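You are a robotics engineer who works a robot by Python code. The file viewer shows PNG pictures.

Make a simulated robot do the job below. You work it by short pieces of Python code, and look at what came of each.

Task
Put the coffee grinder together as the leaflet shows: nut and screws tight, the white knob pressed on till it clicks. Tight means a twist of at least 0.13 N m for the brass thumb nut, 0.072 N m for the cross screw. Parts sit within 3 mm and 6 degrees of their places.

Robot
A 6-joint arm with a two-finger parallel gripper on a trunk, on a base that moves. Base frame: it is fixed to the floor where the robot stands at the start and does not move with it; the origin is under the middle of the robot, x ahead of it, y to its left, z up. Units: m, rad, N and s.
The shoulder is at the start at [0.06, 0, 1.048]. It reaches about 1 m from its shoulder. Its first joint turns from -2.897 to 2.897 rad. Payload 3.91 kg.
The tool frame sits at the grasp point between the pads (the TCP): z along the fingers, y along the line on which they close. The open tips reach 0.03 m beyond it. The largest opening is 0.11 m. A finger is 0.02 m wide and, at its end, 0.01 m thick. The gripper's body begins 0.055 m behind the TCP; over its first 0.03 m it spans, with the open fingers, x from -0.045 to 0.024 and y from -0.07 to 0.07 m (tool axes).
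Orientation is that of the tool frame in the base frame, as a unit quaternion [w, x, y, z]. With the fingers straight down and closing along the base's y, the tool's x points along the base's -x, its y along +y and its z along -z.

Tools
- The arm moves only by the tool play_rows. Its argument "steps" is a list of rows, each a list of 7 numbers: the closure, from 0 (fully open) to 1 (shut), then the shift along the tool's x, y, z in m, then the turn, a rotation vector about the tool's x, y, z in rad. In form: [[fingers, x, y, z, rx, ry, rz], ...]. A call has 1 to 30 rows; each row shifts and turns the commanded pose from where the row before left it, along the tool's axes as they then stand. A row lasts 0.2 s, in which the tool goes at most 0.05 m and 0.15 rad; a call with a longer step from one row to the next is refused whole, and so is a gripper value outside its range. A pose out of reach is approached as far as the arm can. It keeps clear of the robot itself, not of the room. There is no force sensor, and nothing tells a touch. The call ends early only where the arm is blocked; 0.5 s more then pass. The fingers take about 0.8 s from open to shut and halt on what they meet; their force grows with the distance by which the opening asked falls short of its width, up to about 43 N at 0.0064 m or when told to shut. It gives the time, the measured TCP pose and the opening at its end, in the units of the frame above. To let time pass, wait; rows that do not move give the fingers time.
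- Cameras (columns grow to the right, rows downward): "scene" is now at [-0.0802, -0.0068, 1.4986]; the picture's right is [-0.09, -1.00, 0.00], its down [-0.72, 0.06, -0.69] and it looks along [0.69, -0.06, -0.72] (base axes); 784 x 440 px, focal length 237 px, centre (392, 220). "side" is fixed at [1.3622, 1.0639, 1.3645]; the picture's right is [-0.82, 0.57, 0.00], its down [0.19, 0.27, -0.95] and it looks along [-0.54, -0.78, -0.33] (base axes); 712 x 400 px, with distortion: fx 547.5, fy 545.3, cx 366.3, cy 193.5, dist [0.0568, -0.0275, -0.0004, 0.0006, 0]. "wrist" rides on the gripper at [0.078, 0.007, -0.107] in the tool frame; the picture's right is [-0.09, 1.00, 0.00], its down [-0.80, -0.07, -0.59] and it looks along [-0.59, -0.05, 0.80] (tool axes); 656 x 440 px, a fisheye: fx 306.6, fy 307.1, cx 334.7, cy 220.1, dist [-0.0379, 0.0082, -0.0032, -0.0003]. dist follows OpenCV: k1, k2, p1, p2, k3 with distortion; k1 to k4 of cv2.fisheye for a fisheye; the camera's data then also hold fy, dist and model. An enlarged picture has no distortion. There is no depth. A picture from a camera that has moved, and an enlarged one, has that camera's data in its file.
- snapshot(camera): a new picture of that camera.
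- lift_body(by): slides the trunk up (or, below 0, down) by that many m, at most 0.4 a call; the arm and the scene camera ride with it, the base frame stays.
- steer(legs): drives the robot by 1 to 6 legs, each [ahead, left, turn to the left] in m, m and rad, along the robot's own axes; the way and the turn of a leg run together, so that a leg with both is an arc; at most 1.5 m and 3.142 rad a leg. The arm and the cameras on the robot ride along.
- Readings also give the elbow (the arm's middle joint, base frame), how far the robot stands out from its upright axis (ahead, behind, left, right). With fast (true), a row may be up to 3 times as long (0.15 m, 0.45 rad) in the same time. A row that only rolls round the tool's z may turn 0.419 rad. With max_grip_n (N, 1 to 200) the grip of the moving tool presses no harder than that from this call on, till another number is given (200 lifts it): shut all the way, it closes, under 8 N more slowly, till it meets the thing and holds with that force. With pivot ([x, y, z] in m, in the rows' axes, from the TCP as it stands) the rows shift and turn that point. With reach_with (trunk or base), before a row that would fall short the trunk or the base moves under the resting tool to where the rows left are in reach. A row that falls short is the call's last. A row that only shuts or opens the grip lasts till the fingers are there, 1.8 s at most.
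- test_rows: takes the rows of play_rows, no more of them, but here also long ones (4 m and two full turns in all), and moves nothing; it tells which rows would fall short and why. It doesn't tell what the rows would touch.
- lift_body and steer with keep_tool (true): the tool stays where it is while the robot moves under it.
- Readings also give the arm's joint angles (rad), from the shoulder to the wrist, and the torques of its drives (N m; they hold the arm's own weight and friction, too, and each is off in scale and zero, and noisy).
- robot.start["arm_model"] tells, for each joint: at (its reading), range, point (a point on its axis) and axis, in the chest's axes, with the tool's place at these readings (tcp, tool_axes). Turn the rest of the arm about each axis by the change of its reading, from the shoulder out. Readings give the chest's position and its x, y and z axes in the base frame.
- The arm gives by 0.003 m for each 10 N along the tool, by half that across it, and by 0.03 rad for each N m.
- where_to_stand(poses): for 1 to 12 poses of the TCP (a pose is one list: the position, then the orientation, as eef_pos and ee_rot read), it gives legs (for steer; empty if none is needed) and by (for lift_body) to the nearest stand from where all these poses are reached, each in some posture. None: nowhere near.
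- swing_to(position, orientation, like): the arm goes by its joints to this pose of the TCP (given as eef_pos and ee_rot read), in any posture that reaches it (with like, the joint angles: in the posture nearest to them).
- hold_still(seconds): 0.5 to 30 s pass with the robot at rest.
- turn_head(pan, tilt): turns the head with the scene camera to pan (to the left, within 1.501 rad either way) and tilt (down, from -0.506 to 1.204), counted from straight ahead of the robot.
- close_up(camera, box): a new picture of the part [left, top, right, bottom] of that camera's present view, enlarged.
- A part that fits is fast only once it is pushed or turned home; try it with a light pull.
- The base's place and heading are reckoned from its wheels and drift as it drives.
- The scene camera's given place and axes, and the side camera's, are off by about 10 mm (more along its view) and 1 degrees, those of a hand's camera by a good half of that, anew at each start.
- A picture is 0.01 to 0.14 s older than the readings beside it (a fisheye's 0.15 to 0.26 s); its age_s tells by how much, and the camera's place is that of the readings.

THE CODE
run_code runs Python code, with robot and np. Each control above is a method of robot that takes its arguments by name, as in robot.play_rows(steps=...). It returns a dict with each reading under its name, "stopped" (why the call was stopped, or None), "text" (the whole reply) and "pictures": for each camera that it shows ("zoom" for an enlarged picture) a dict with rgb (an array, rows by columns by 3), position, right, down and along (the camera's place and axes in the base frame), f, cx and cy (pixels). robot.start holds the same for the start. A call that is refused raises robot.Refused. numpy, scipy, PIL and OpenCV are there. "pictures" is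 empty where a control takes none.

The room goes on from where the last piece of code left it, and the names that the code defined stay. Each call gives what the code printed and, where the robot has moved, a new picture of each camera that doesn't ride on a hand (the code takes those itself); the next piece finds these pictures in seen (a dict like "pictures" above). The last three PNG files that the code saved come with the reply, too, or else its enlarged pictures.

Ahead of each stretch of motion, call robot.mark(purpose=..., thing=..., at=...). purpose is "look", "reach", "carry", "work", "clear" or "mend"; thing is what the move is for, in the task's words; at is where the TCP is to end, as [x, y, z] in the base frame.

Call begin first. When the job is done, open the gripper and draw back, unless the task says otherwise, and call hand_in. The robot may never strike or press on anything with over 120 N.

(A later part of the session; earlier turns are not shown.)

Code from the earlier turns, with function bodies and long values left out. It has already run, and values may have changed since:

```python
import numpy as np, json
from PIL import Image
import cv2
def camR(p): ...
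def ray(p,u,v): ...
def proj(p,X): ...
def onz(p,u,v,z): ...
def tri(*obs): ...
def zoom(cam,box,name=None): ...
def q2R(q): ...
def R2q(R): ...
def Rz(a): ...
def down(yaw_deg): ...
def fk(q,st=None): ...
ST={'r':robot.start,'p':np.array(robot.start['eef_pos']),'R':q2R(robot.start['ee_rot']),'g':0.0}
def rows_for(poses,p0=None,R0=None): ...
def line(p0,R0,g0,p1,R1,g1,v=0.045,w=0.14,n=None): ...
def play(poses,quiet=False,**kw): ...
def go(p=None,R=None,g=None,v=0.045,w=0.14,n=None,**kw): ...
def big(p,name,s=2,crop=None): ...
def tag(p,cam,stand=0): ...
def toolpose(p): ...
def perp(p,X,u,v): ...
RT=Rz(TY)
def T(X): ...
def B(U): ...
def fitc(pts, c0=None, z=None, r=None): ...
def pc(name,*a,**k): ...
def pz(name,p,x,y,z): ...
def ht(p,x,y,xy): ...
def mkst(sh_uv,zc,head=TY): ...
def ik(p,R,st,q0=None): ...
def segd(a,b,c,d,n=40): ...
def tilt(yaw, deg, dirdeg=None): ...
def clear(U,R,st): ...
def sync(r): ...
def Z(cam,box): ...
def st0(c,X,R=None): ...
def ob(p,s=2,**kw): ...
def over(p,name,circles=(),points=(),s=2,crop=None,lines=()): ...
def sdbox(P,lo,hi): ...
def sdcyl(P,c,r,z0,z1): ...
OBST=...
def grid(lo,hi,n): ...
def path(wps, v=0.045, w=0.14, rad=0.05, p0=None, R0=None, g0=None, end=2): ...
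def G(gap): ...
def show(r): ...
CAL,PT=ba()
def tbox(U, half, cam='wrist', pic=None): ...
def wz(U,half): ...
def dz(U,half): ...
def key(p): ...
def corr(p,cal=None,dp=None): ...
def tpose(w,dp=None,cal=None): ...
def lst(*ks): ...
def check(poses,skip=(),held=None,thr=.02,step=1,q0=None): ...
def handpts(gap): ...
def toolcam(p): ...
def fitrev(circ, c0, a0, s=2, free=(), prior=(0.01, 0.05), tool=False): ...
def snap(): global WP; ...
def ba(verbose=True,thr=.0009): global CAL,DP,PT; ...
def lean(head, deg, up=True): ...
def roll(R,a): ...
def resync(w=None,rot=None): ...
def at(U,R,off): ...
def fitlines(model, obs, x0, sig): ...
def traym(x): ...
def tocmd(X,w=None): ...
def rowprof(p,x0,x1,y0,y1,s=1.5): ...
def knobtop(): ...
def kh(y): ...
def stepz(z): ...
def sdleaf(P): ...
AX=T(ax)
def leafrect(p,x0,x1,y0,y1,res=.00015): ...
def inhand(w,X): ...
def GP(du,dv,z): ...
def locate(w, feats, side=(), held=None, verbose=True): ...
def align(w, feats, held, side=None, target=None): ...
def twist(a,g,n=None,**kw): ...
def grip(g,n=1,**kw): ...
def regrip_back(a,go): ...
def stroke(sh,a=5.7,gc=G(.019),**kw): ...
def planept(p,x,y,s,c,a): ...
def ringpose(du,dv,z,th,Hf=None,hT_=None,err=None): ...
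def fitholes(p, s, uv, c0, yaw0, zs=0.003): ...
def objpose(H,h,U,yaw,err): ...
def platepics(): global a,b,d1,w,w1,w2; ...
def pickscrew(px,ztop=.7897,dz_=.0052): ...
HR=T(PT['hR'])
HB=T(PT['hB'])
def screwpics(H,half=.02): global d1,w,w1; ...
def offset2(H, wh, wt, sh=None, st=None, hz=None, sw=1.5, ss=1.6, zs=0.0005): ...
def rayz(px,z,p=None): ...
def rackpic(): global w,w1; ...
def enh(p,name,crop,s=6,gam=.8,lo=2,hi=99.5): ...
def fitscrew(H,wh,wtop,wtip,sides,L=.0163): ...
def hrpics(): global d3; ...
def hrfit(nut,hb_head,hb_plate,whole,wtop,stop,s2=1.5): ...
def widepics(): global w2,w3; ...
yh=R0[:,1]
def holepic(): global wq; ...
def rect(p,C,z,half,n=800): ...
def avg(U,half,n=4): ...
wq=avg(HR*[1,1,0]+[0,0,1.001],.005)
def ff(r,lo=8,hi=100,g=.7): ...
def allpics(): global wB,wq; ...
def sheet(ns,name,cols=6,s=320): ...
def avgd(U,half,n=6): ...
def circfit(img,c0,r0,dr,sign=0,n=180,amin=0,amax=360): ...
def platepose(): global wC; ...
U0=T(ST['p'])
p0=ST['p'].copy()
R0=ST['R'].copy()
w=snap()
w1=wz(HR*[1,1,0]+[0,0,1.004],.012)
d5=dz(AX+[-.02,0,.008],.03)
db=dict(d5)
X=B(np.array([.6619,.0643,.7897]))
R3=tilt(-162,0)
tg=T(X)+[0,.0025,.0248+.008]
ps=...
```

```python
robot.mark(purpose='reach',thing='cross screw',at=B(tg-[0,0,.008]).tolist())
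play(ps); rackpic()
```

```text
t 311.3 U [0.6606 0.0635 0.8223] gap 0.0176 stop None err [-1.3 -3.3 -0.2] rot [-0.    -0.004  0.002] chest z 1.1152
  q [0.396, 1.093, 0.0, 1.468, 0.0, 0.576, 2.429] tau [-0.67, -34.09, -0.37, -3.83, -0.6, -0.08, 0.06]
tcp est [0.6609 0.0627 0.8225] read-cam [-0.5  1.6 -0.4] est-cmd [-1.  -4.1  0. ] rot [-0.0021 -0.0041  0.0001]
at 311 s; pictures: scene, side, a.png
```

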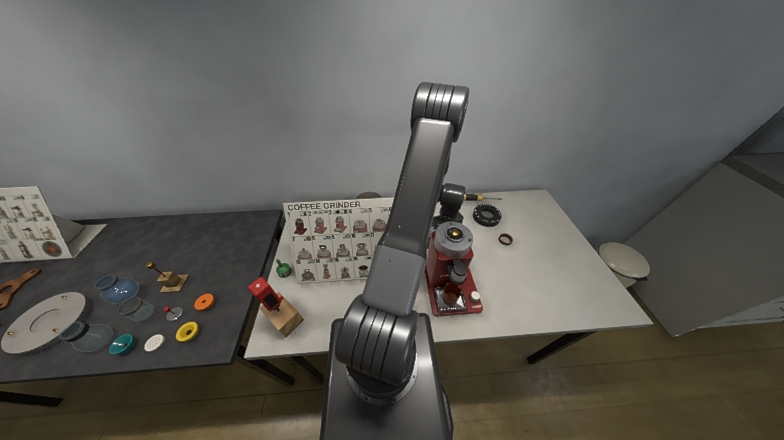

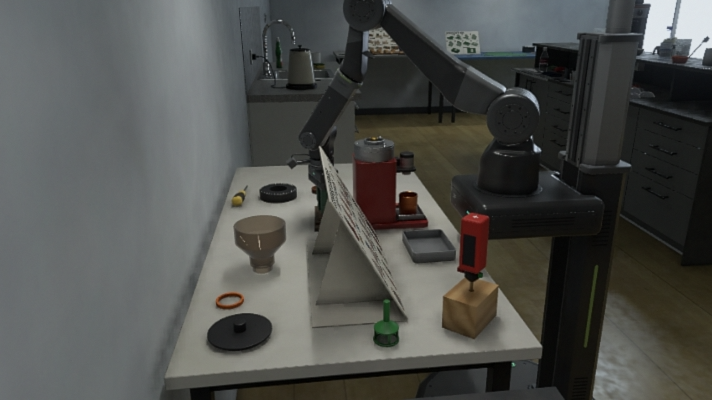

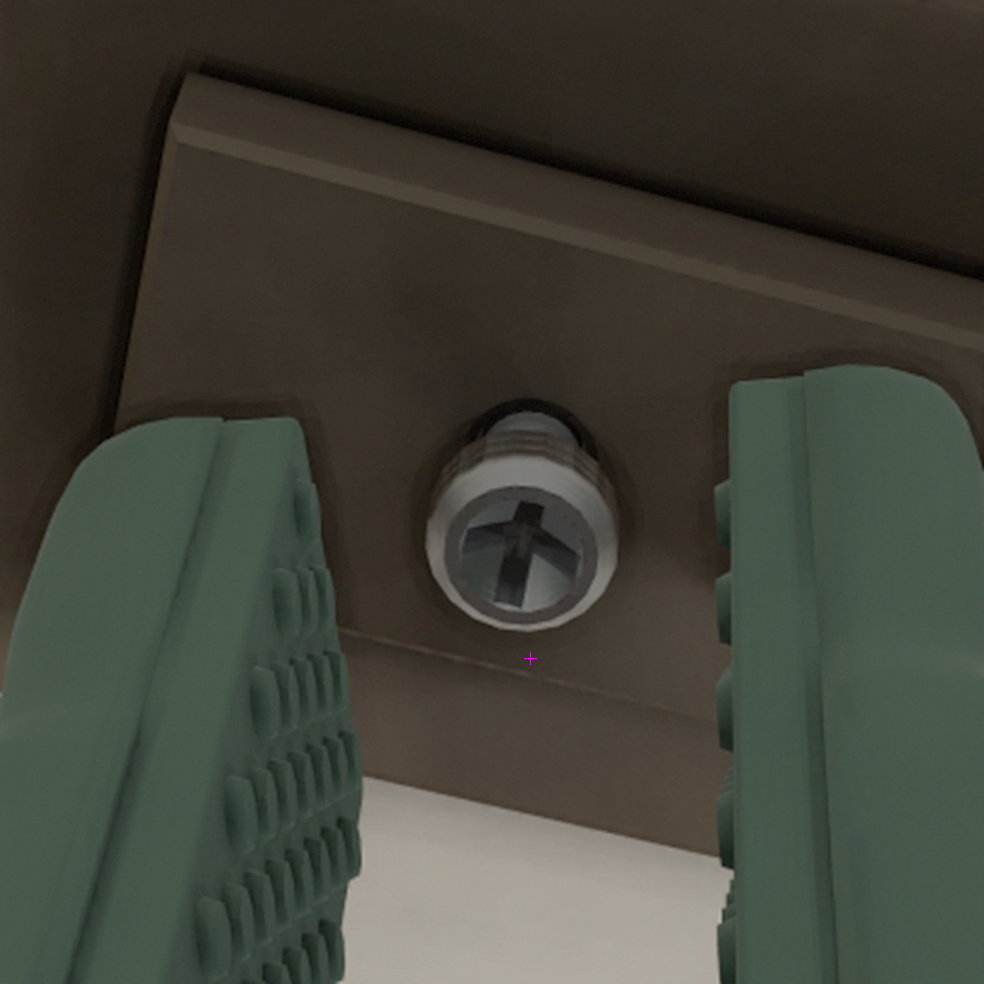

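```python
X,tg=pickscrew((521,555)); print(T(tg),(T(tg)-T(ST['p']))*1000)
d=T(tg)-T(ST['p']); U=T(ST['p'])+d*[.7,.7,1]
play([(B(T(ST['p'])+d*[.7,.7,.55]),R3,G(.018)),(B(U),R3,G(.018)),(B(U),R3,G(.018))]); rackpic()
```

```text
screw [0.6616 0.0636 0.7897] [ 0.0009 -0.0007  0.0328]
[0.5565 0.366  0.8145] [-105.3678  299.2089   -8.0075]
Traceback (most recent call last):
  File "code220", line 3, in <module>
    play([(B(T(ST['p'])+d*[.7,.7,.55]),R3,G(.018)),(B(U),R3,G(.018)),(B(U),R3,G(.018))]); rackpic()
    ~~~~^^^^^^^^^^^^^^^^^^^^^^^^^^^^^^^^^^^^^^^^^^^^^^^^^^^^^^^^^^^^^^^^^^^^^^^^^^^^^^^^
  File "code4", line 39, in play
    r=robot.play_rows(steps=rows_for(ch),**kw)
Refused: row 1 steps farther than a row can; nothing moved
at 311 s; pictures: scene, side
```

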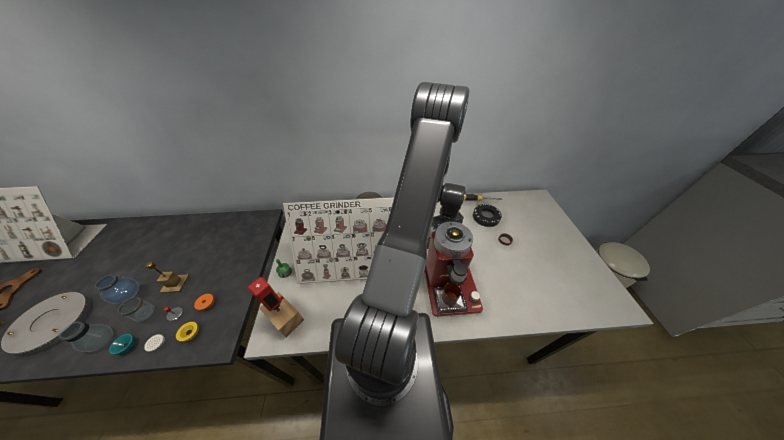

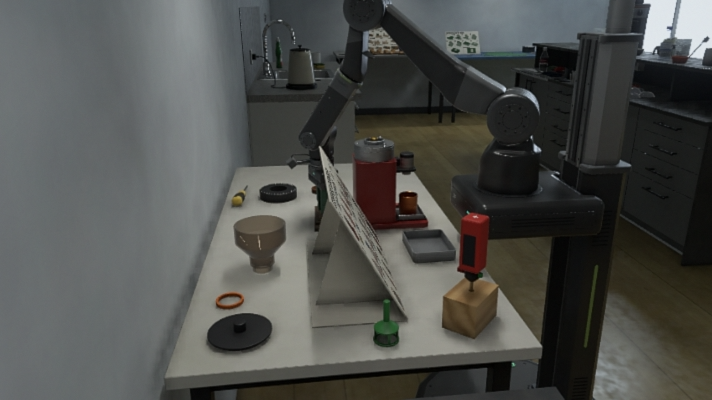

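```python
d=tg-T(ST['p']); print(d*1000); assert np.abs(d).max()<.01
U0=T(ST['p']); U=U0+d*[.7,.7,1]
play([(B(U0+d*[.7,.7,.55]),R3,G(.018)),(B(U),R3,G(.018)),(B(U),R3,G(.018))]); rackpic()
```

```text
[ 0.7542  0.8759 -8.0075]
t 312.1 U [0.6625 0.0627 0.8132] gap 0.0176 stop None err [ 0.1 -4.7 -1.3] rot [-0.    -0.004  0.002] chest z 1.1152
  q [0.394, 1.11, 0.0, 1.463, -0.002, 0.562, 2.433] tau [-0.58, -34.03, -0.49, -4.13, -0.58, -0.05, 0.03]
tcp est [0.6619 0.0632 0.8133] read-cam [ 1.1 -0.9 -0.2] est-cmd [-0.5 -4.3 -1.2] rot [-0.0046 -0.0058  0.0011]
at 312 s; pictures: scene, side, a.png
```

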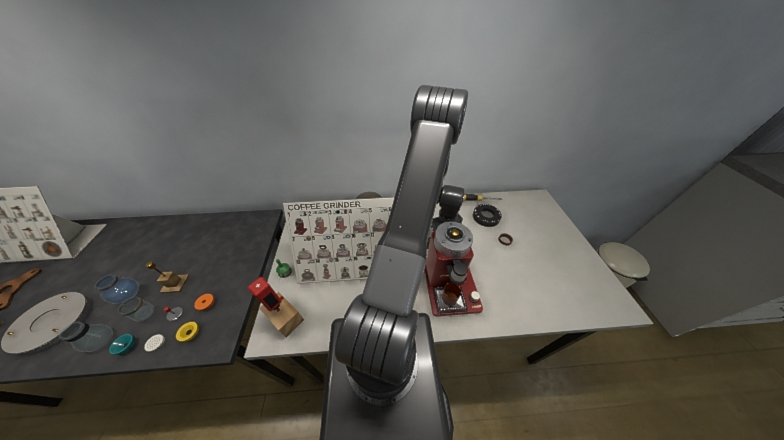

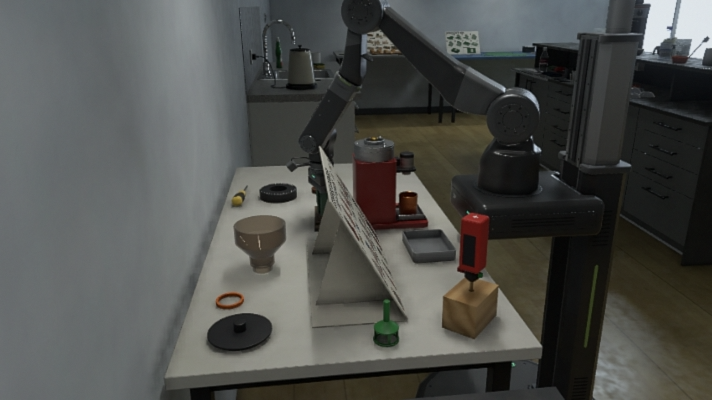

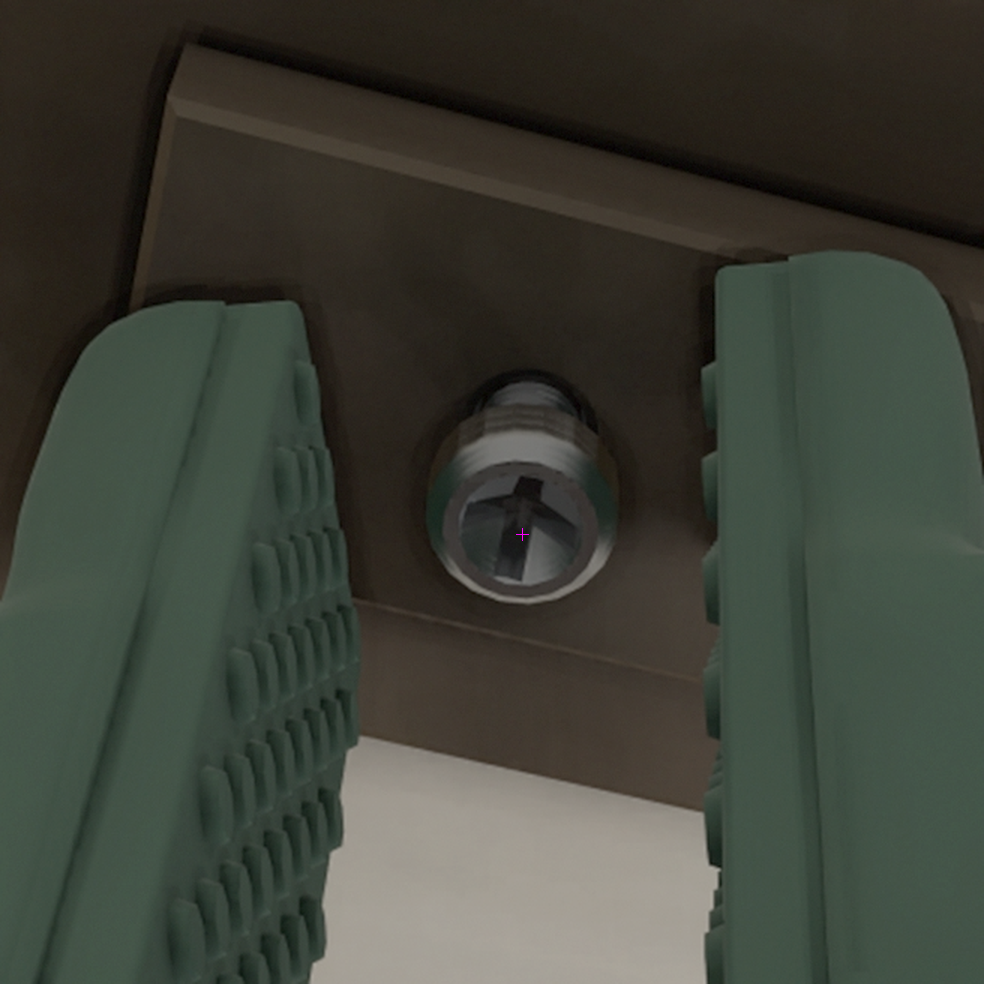

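```python
g=G(.002); p0=ST['p'].copy()
play([(p0,R3,G(.0095)),(p0,R3,G(.0062)),(p0,R3,g)],quiet=False)
RB=tilt(-172,0); U0=T(p0)
hov=np.array([HB[0]+.0008,HB[1]+.0035,1.0465])
ps=path([(U0+[0,0,.035],R3,g),(U0+[.004,0,.17],R3,g),(np.array([.655,.085,1.075]),RB,g),(hov+[.015,0,.025],RB,g),(hov,RB,g)],rad=.025,end=3)
ps=[(p0+[0,0,.004],R3,g)]+ps
check(ps,skip=('rack',),thr=.02,held=.009)
for p,R,_ in ps: print(T(p).round(4))
```

```text
t 313.9 U [0.6622 0.0629 0.8148] gap 0.0076 stop None err [-0.2 -4.5  0.3] rot [ 0.001 -0.002  0.002] chest z 1.1152
  q [0.396, 1.11, 0.0, 1.459, 0.002, 0.569, 2.428] tau [0.03, -33.84, -0.54, -4.27, -0.51, 0.0, -0.04]
n 12 close: {('finger', 'head'): (0.02, 11), ('finger', 'collar'): (0.011, 11), ('finger', 'plate'): (0.017, 11)} 
 qmin [ 0.36  0.49  0.    1.47 -0.    0.57  2.44] qmax [ 0.42  1.1   0.    1.75 -0.    1.05  2.64] maxstep 0.11
[0.6624 0.0674 0.8185]
[0.6625 0.0674 0.8382]
[0.6633 0.0674 0.8777]
[0.6644 0.0674 0.9171]
[0.6656 0.0674 0.9566]
[0.6647 0.07   0.9959]
[0.6601 0.0771 1.0345]
[0.6479 0.085  1.0698]
[0.6096 0.0905 1.073 ]
[0.581  0.0937 1.0673]
[0.5663 0.0946 1.055 ]
[0.5612 0.0946 1.0465]
at 314 s; pictures: scene, side
```

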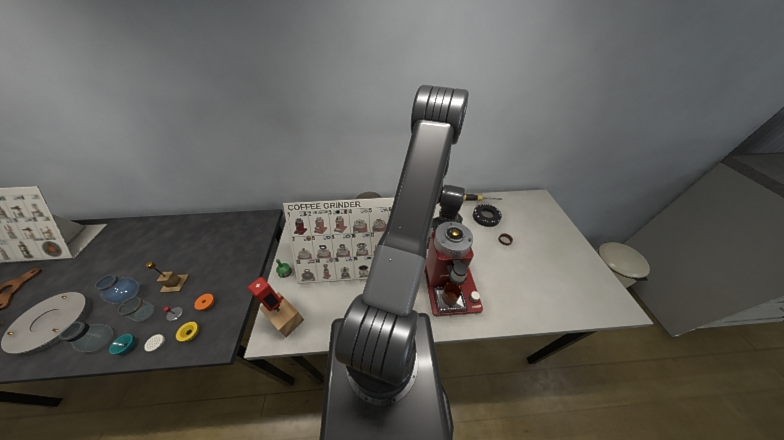

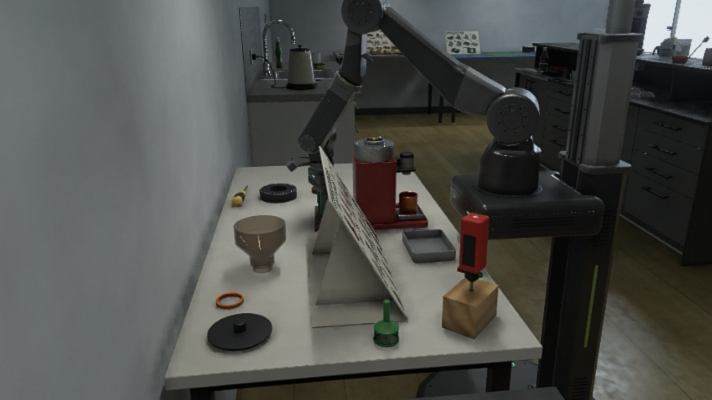

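```python
robot.mark(purpose='carry',thing='cross screw',at=B(hov-[0,0,.013]).tolist())
play(ps+[ps[-1]])
def rectR(p,C,z,half,n=800,ang=-82):
    q=corr(p); g_=(np.arange(n)-n/2+.5)*2*half/n
    ex=np.array([np.cos(np.radians(ang)),np.sin(np.radians(ang)),0]); ey=np.array([-ex[1],ex[0],0])
    P=np.array([C[0],C[1],z])+g_[None,:,None]*ex-g_[:,None,None]*ey
    uv=proj(q,(P.reshape(-1,3))@RT.T).reshape(n,n,2).astype(np.float32)
    return cv2.remap(np.asarray(p['rgb'],np.float32),uv[...,0]-.5,uv[...,1]-.5,cv2.INTER_CUBIC)
def hbpics():
    global w,wq,dB
    w=snap(); wq=avg(HB*[1,1,0]+[0,0,1.004],.005,3)
    Image.fromarray(ff(rectR(wq,HB-[.002,0,0],1.0,.01,1280,-90),5,140,.65)).save('a.png')
    dB=avgd(HB*[1,1,0]+[0,0,1.006],.005,4)
    uv=proj(corr(dB),B(HB*[1,1,0]+[0,0,1.0]))[0]; x0,y0=int(round(uv[0]))-60,int(round(uv[1]))-100
    Image.fromarray(ff(dB['rgb'][y0:y0+120,x0:x0+120],10,130,.7)).resize((1080,1080),Image.BICUBIC).save('b.png'); print('hole pred side px',(uv-[x0,y0])*9,'px/mm',9*dB['f']/np.linalg.norm(corr(dB)['position']-B(HB))/1000,'cam',T(corr(w)['position'])-HB*[1,1,0]-[0,0,1])
hbpics()
```

```text
t 316.9 U [0.5596 0.0915 1.0468] gap 0.0076 stop None err [-1.6 -3.1  0.3] rot [-0.001 -0.003 -0.003] chest z 1.1153
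  q [0.426, 0.501, 0.0, 1.745, -0.002, 0.89, 2.581] tau [-0.21, -22.07, -0.15, -7.12, -0.94, 0.0, 0.08]
tcp est [0.5591 0.0917 1.0463] read-cam [ 0.9 -0.4  1.1] est-cmd [-2.1 -2.9 -0.2] rot [-0.0017 -0.0011 -0.0052]
hole pred side px [536.7459 896.9835] px/mm 49.429538987103285 cam [ 0.0696 -0.0036  0.1499]
at 317 s; pictures: scene, side, a.png, b.png
```

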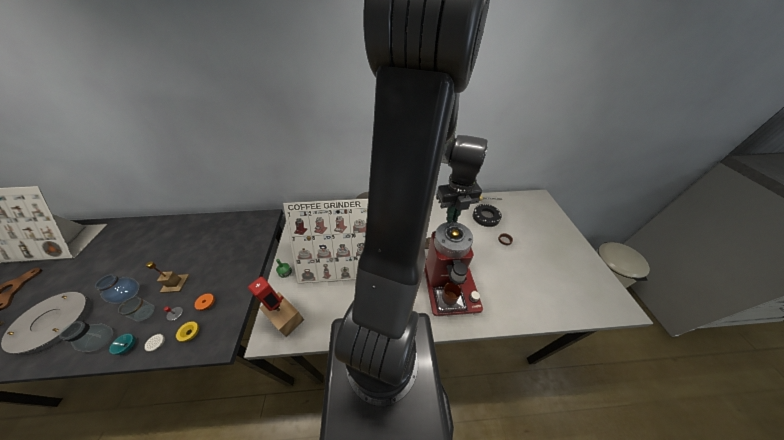

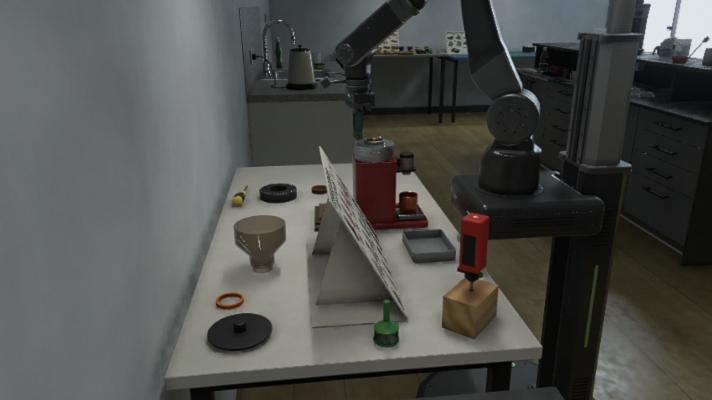

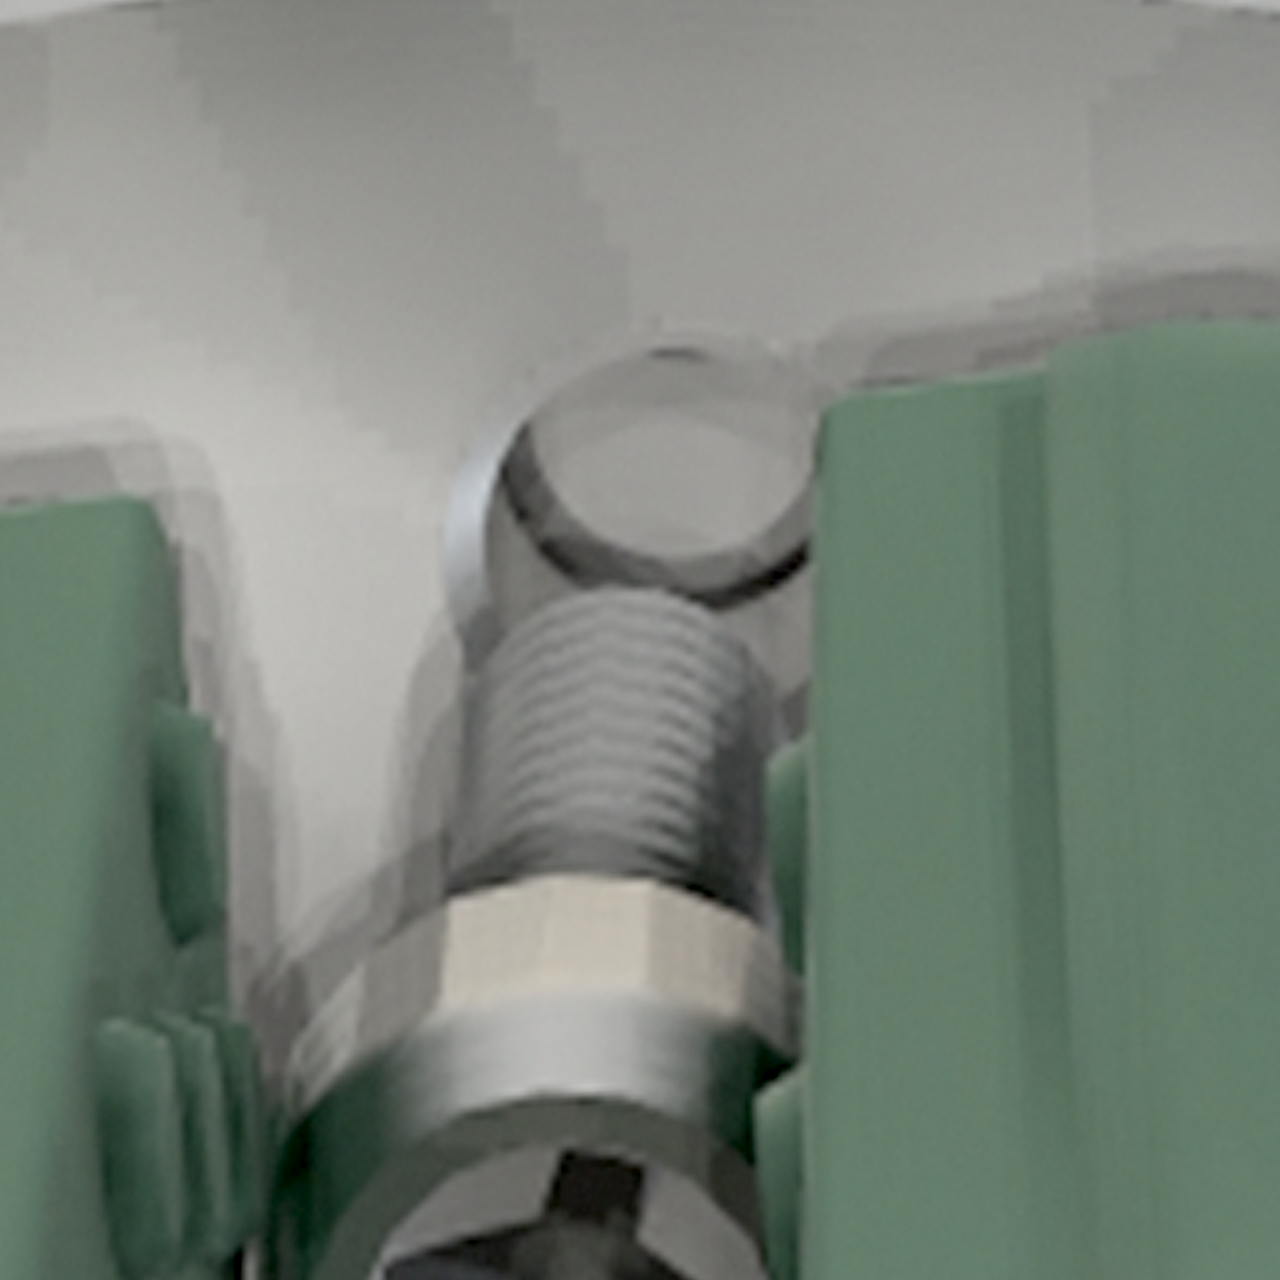

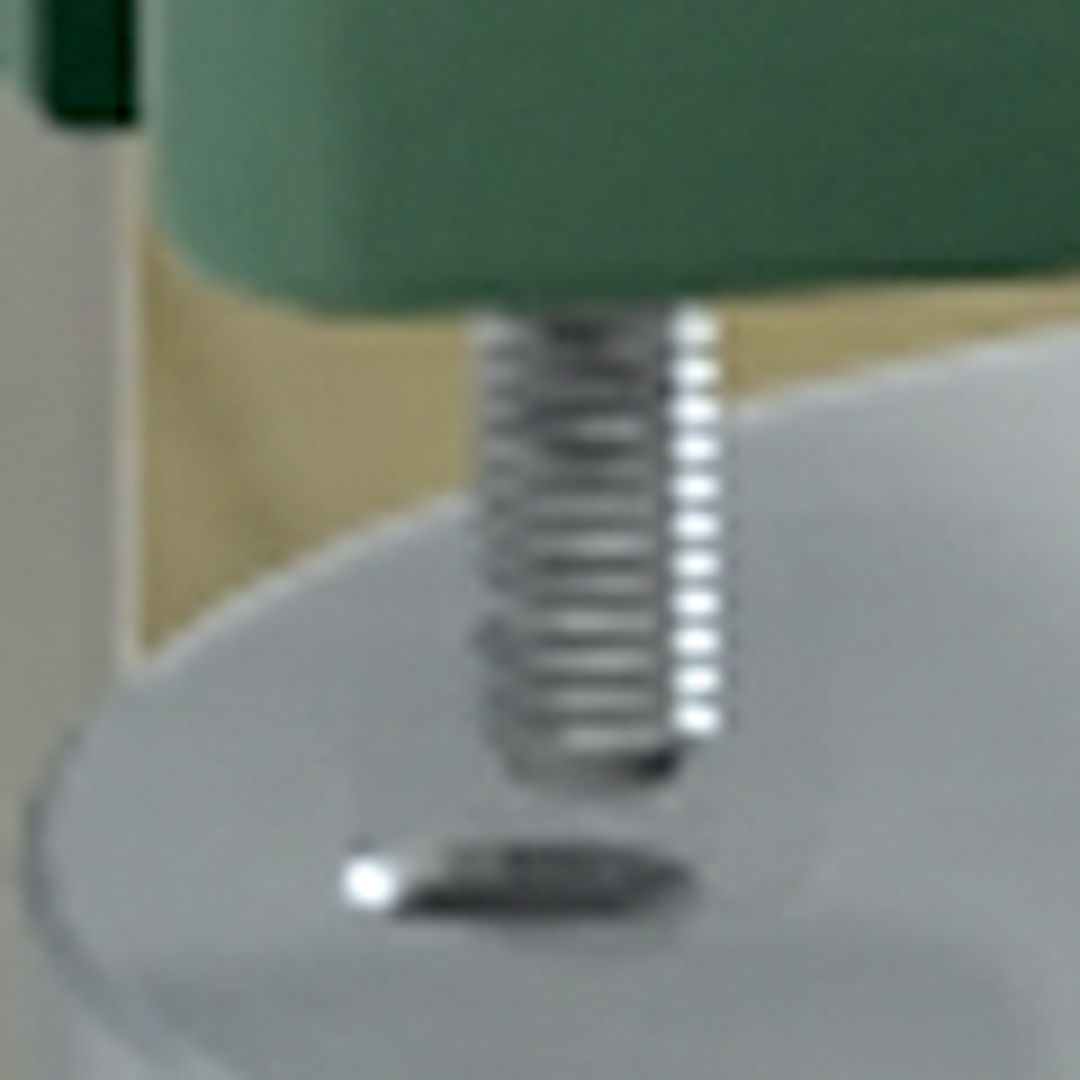

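```python
U0=T(ST['p']); d=np.array([.0012,-.0005,-.0012])
play([(B(U0+d*f),RB,g) for f in (.6,1,1)]); hbpics()
```

```text
t 317.5 U [0.5603 0.0903 1.0457] gap 0.0076 stop None err [-2.1 -3.8  0.4] rot [-0.001 -0.003 -0.003] chest z 1.1153
  q [0.426, 0.506, 0.0, 1.744, -0.002, 0.89, 2.581] tau [-0.35, -21.6, -0.5, -6.58, -0.88, -0.1, 0.03]
tcp est [0.5605 0.0906 1.0451] read-cam [-0.4 -0.6  1.2] est-cmd [-1.9 -3.5 -0.2] rot [-0.0021 -0.0032 -0.005 ]
hole pred side px [536.7459 896.9835] px/mm 49.429538987103285 cam [ 0.0708 -0.0046  0.1489]
at 318 s; pictures: scene, side, a.png, b.png
```

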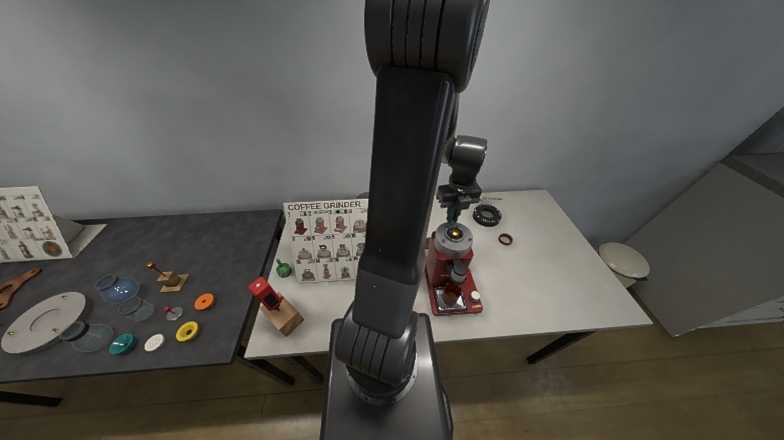

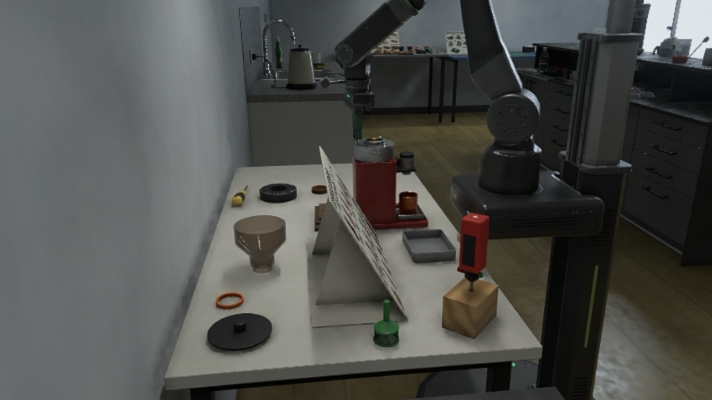

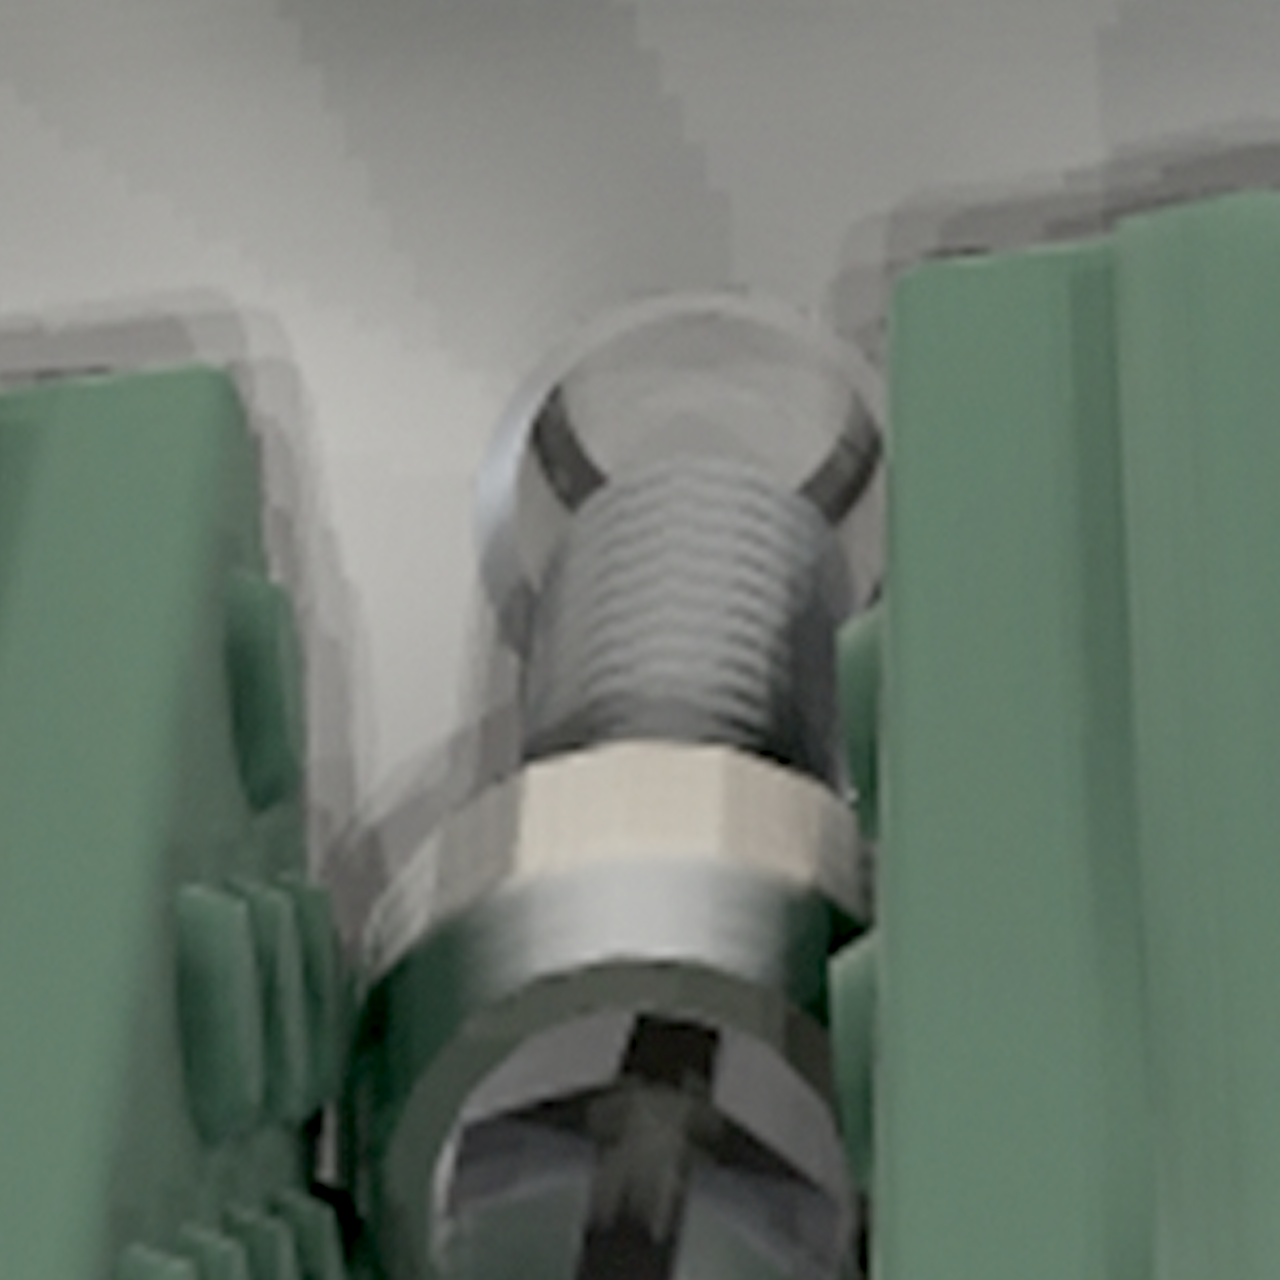

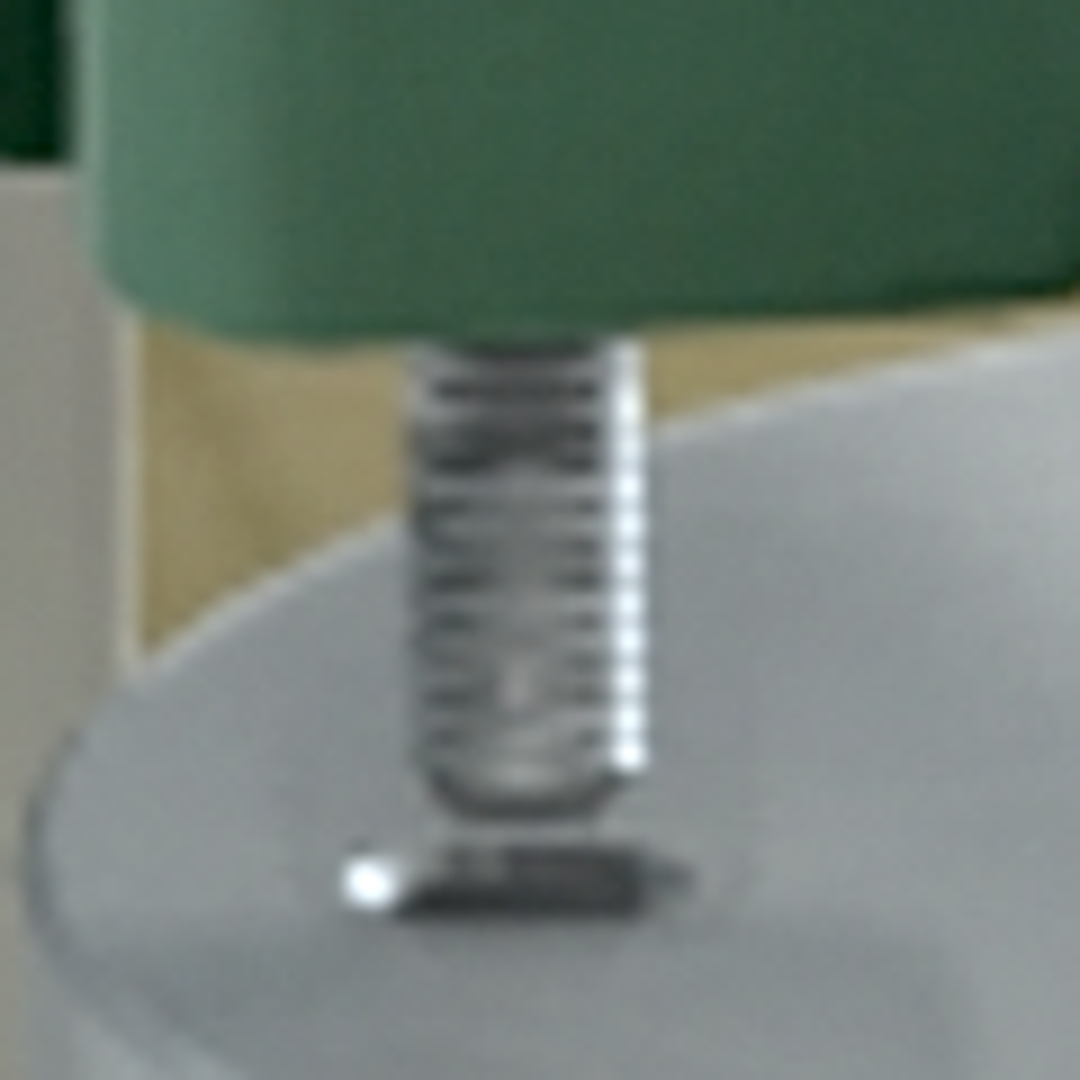

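```python
U0=T(ST['p']); d=np.array([.0001,0,-.005])
play([(B(U0+d*f),RB,g) for f in (.35,.7,1,1)]); hbpics()
```

```text
t 318.4 U [0.5619 0.0906 1.039 ] gap 0.0076 stop None err [-0.6 -3.5 -1.3] rot [-0.001 -0.003 -0.003] chest z 1.1153
  q [0.424, 0.518, 0.0, 1.747, -0.002, 0.873, 2.583] tau [-0.44, -21.89, -0.28, -6.87, -0.87, -0.05, 0.05]
tcp est [0.5614 0.0909 1.0378] read-cam [ 1.  -0.6  2.4] est-cmd [-1.1 -3.2 -2.5] rot [-0.0023 -0.0013 -0.0058]
hole pred side px [536.7459 896.9835] px/mm 49.429538987103285 cam [ 0.0719 -0.0044  0.1415]
at 318 s; pictures: scene, side, a.png, b.png
```

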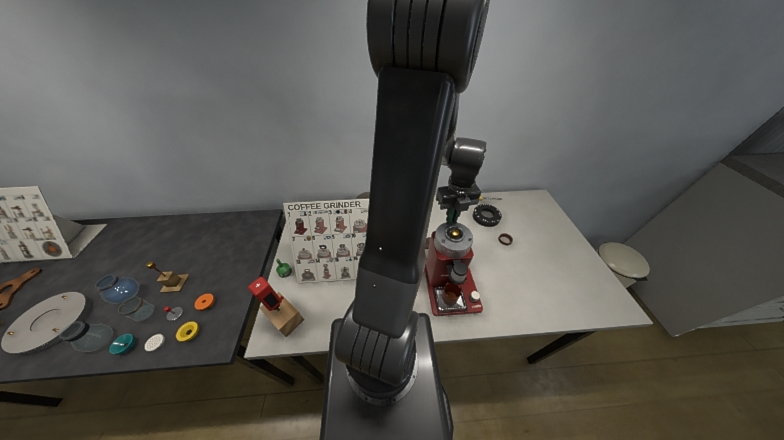

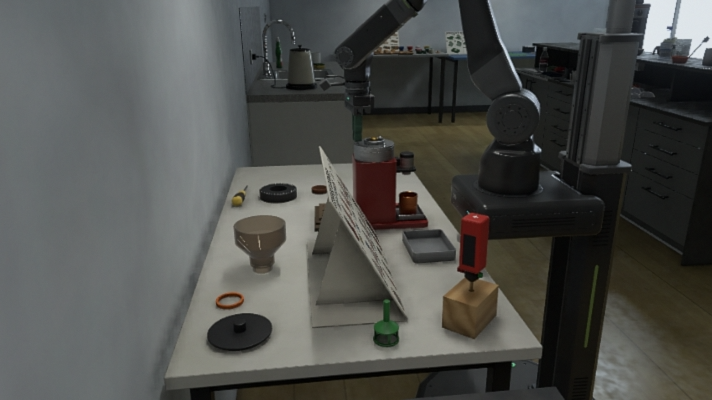

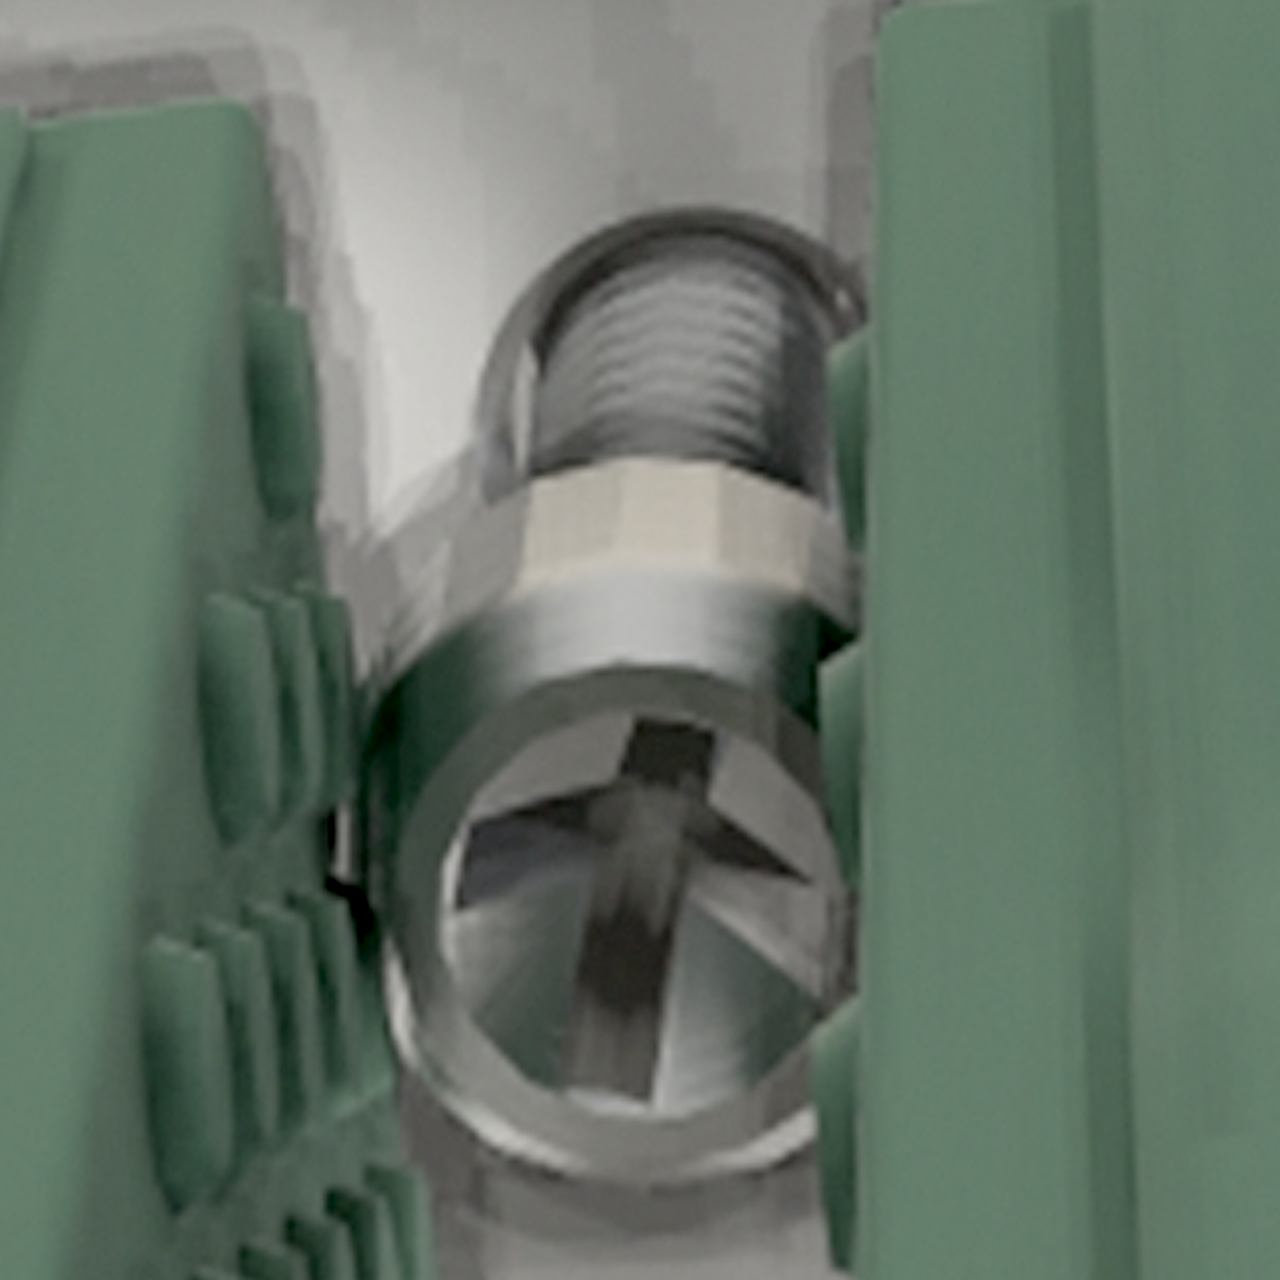

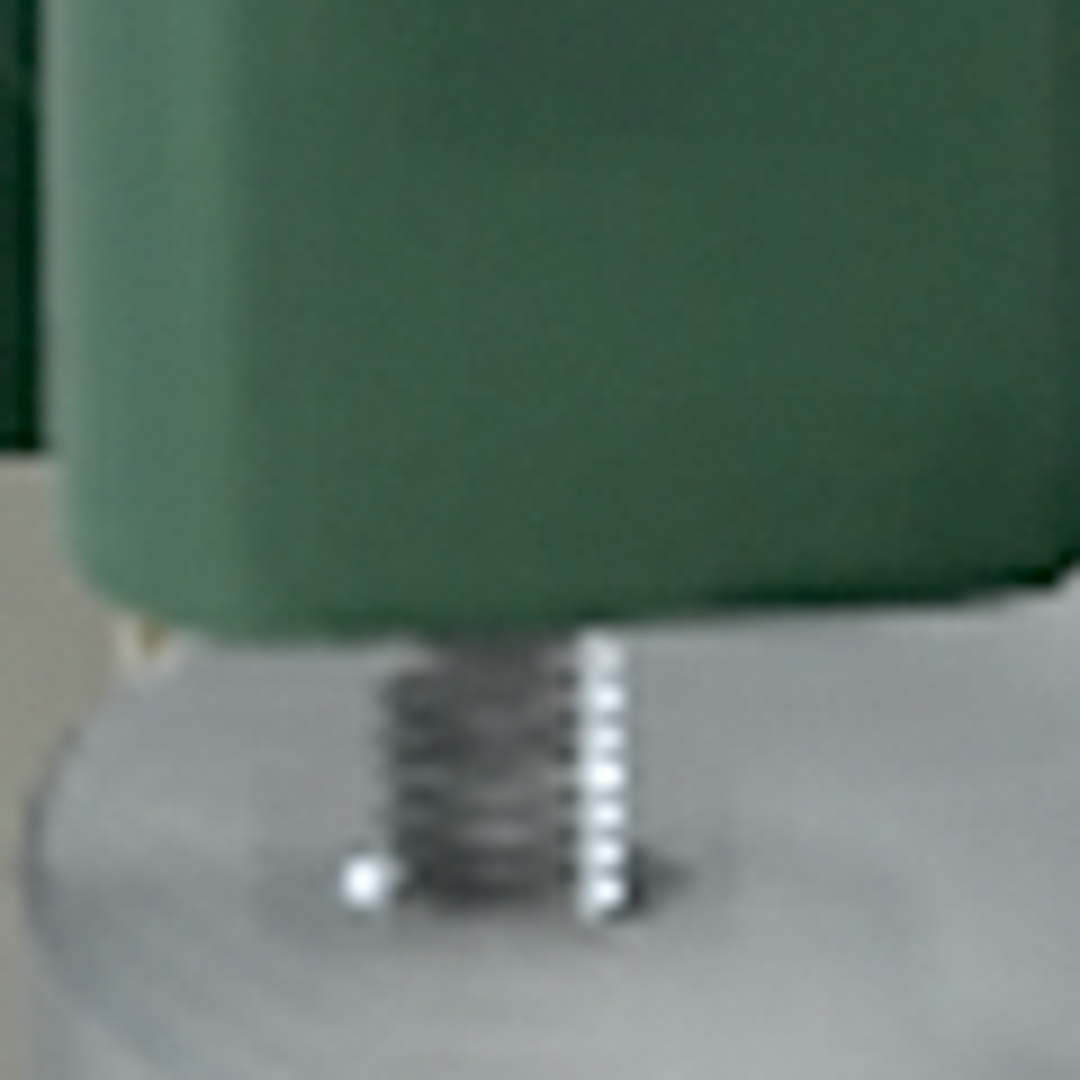

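```python
U0=T(ST['p']); d=np.array([-.0004,0,-.0028])
play([(B(U0+d*[min(1,2*f),1,f]),RB,g) for f in (.3,.65,1,1)]); hbpics()
```

```text
t 319.4 U [0.5612 0.0917 1.038 ] gap 0.0076 stop None err [-0.9 -2.4  0.5] rot [-0.001 -0.003 -0.003] chest z 1.1153
  q [0.426, 0.518, 0.0, 1.752, -0.002, 0.867, 2.581] tau [-0.31, -21.49, -0.43, -6.07, -0.87, -0.1, 0.06]
tcp est [0.5608 0.0919 1.0376] read-cam [ 0.7 -0.4  0.7] est-cmd [-1.3 -2.2  0.1] rot [-0.0034 -0.0029 -0.005 ]
hole pred side px [536.7459 896.9835] px/mm 49.429538987103285 cam [ 0.0711 -0.0032  0.1414]
at 319 s; pictures: scene, side, a.png, b.png
```

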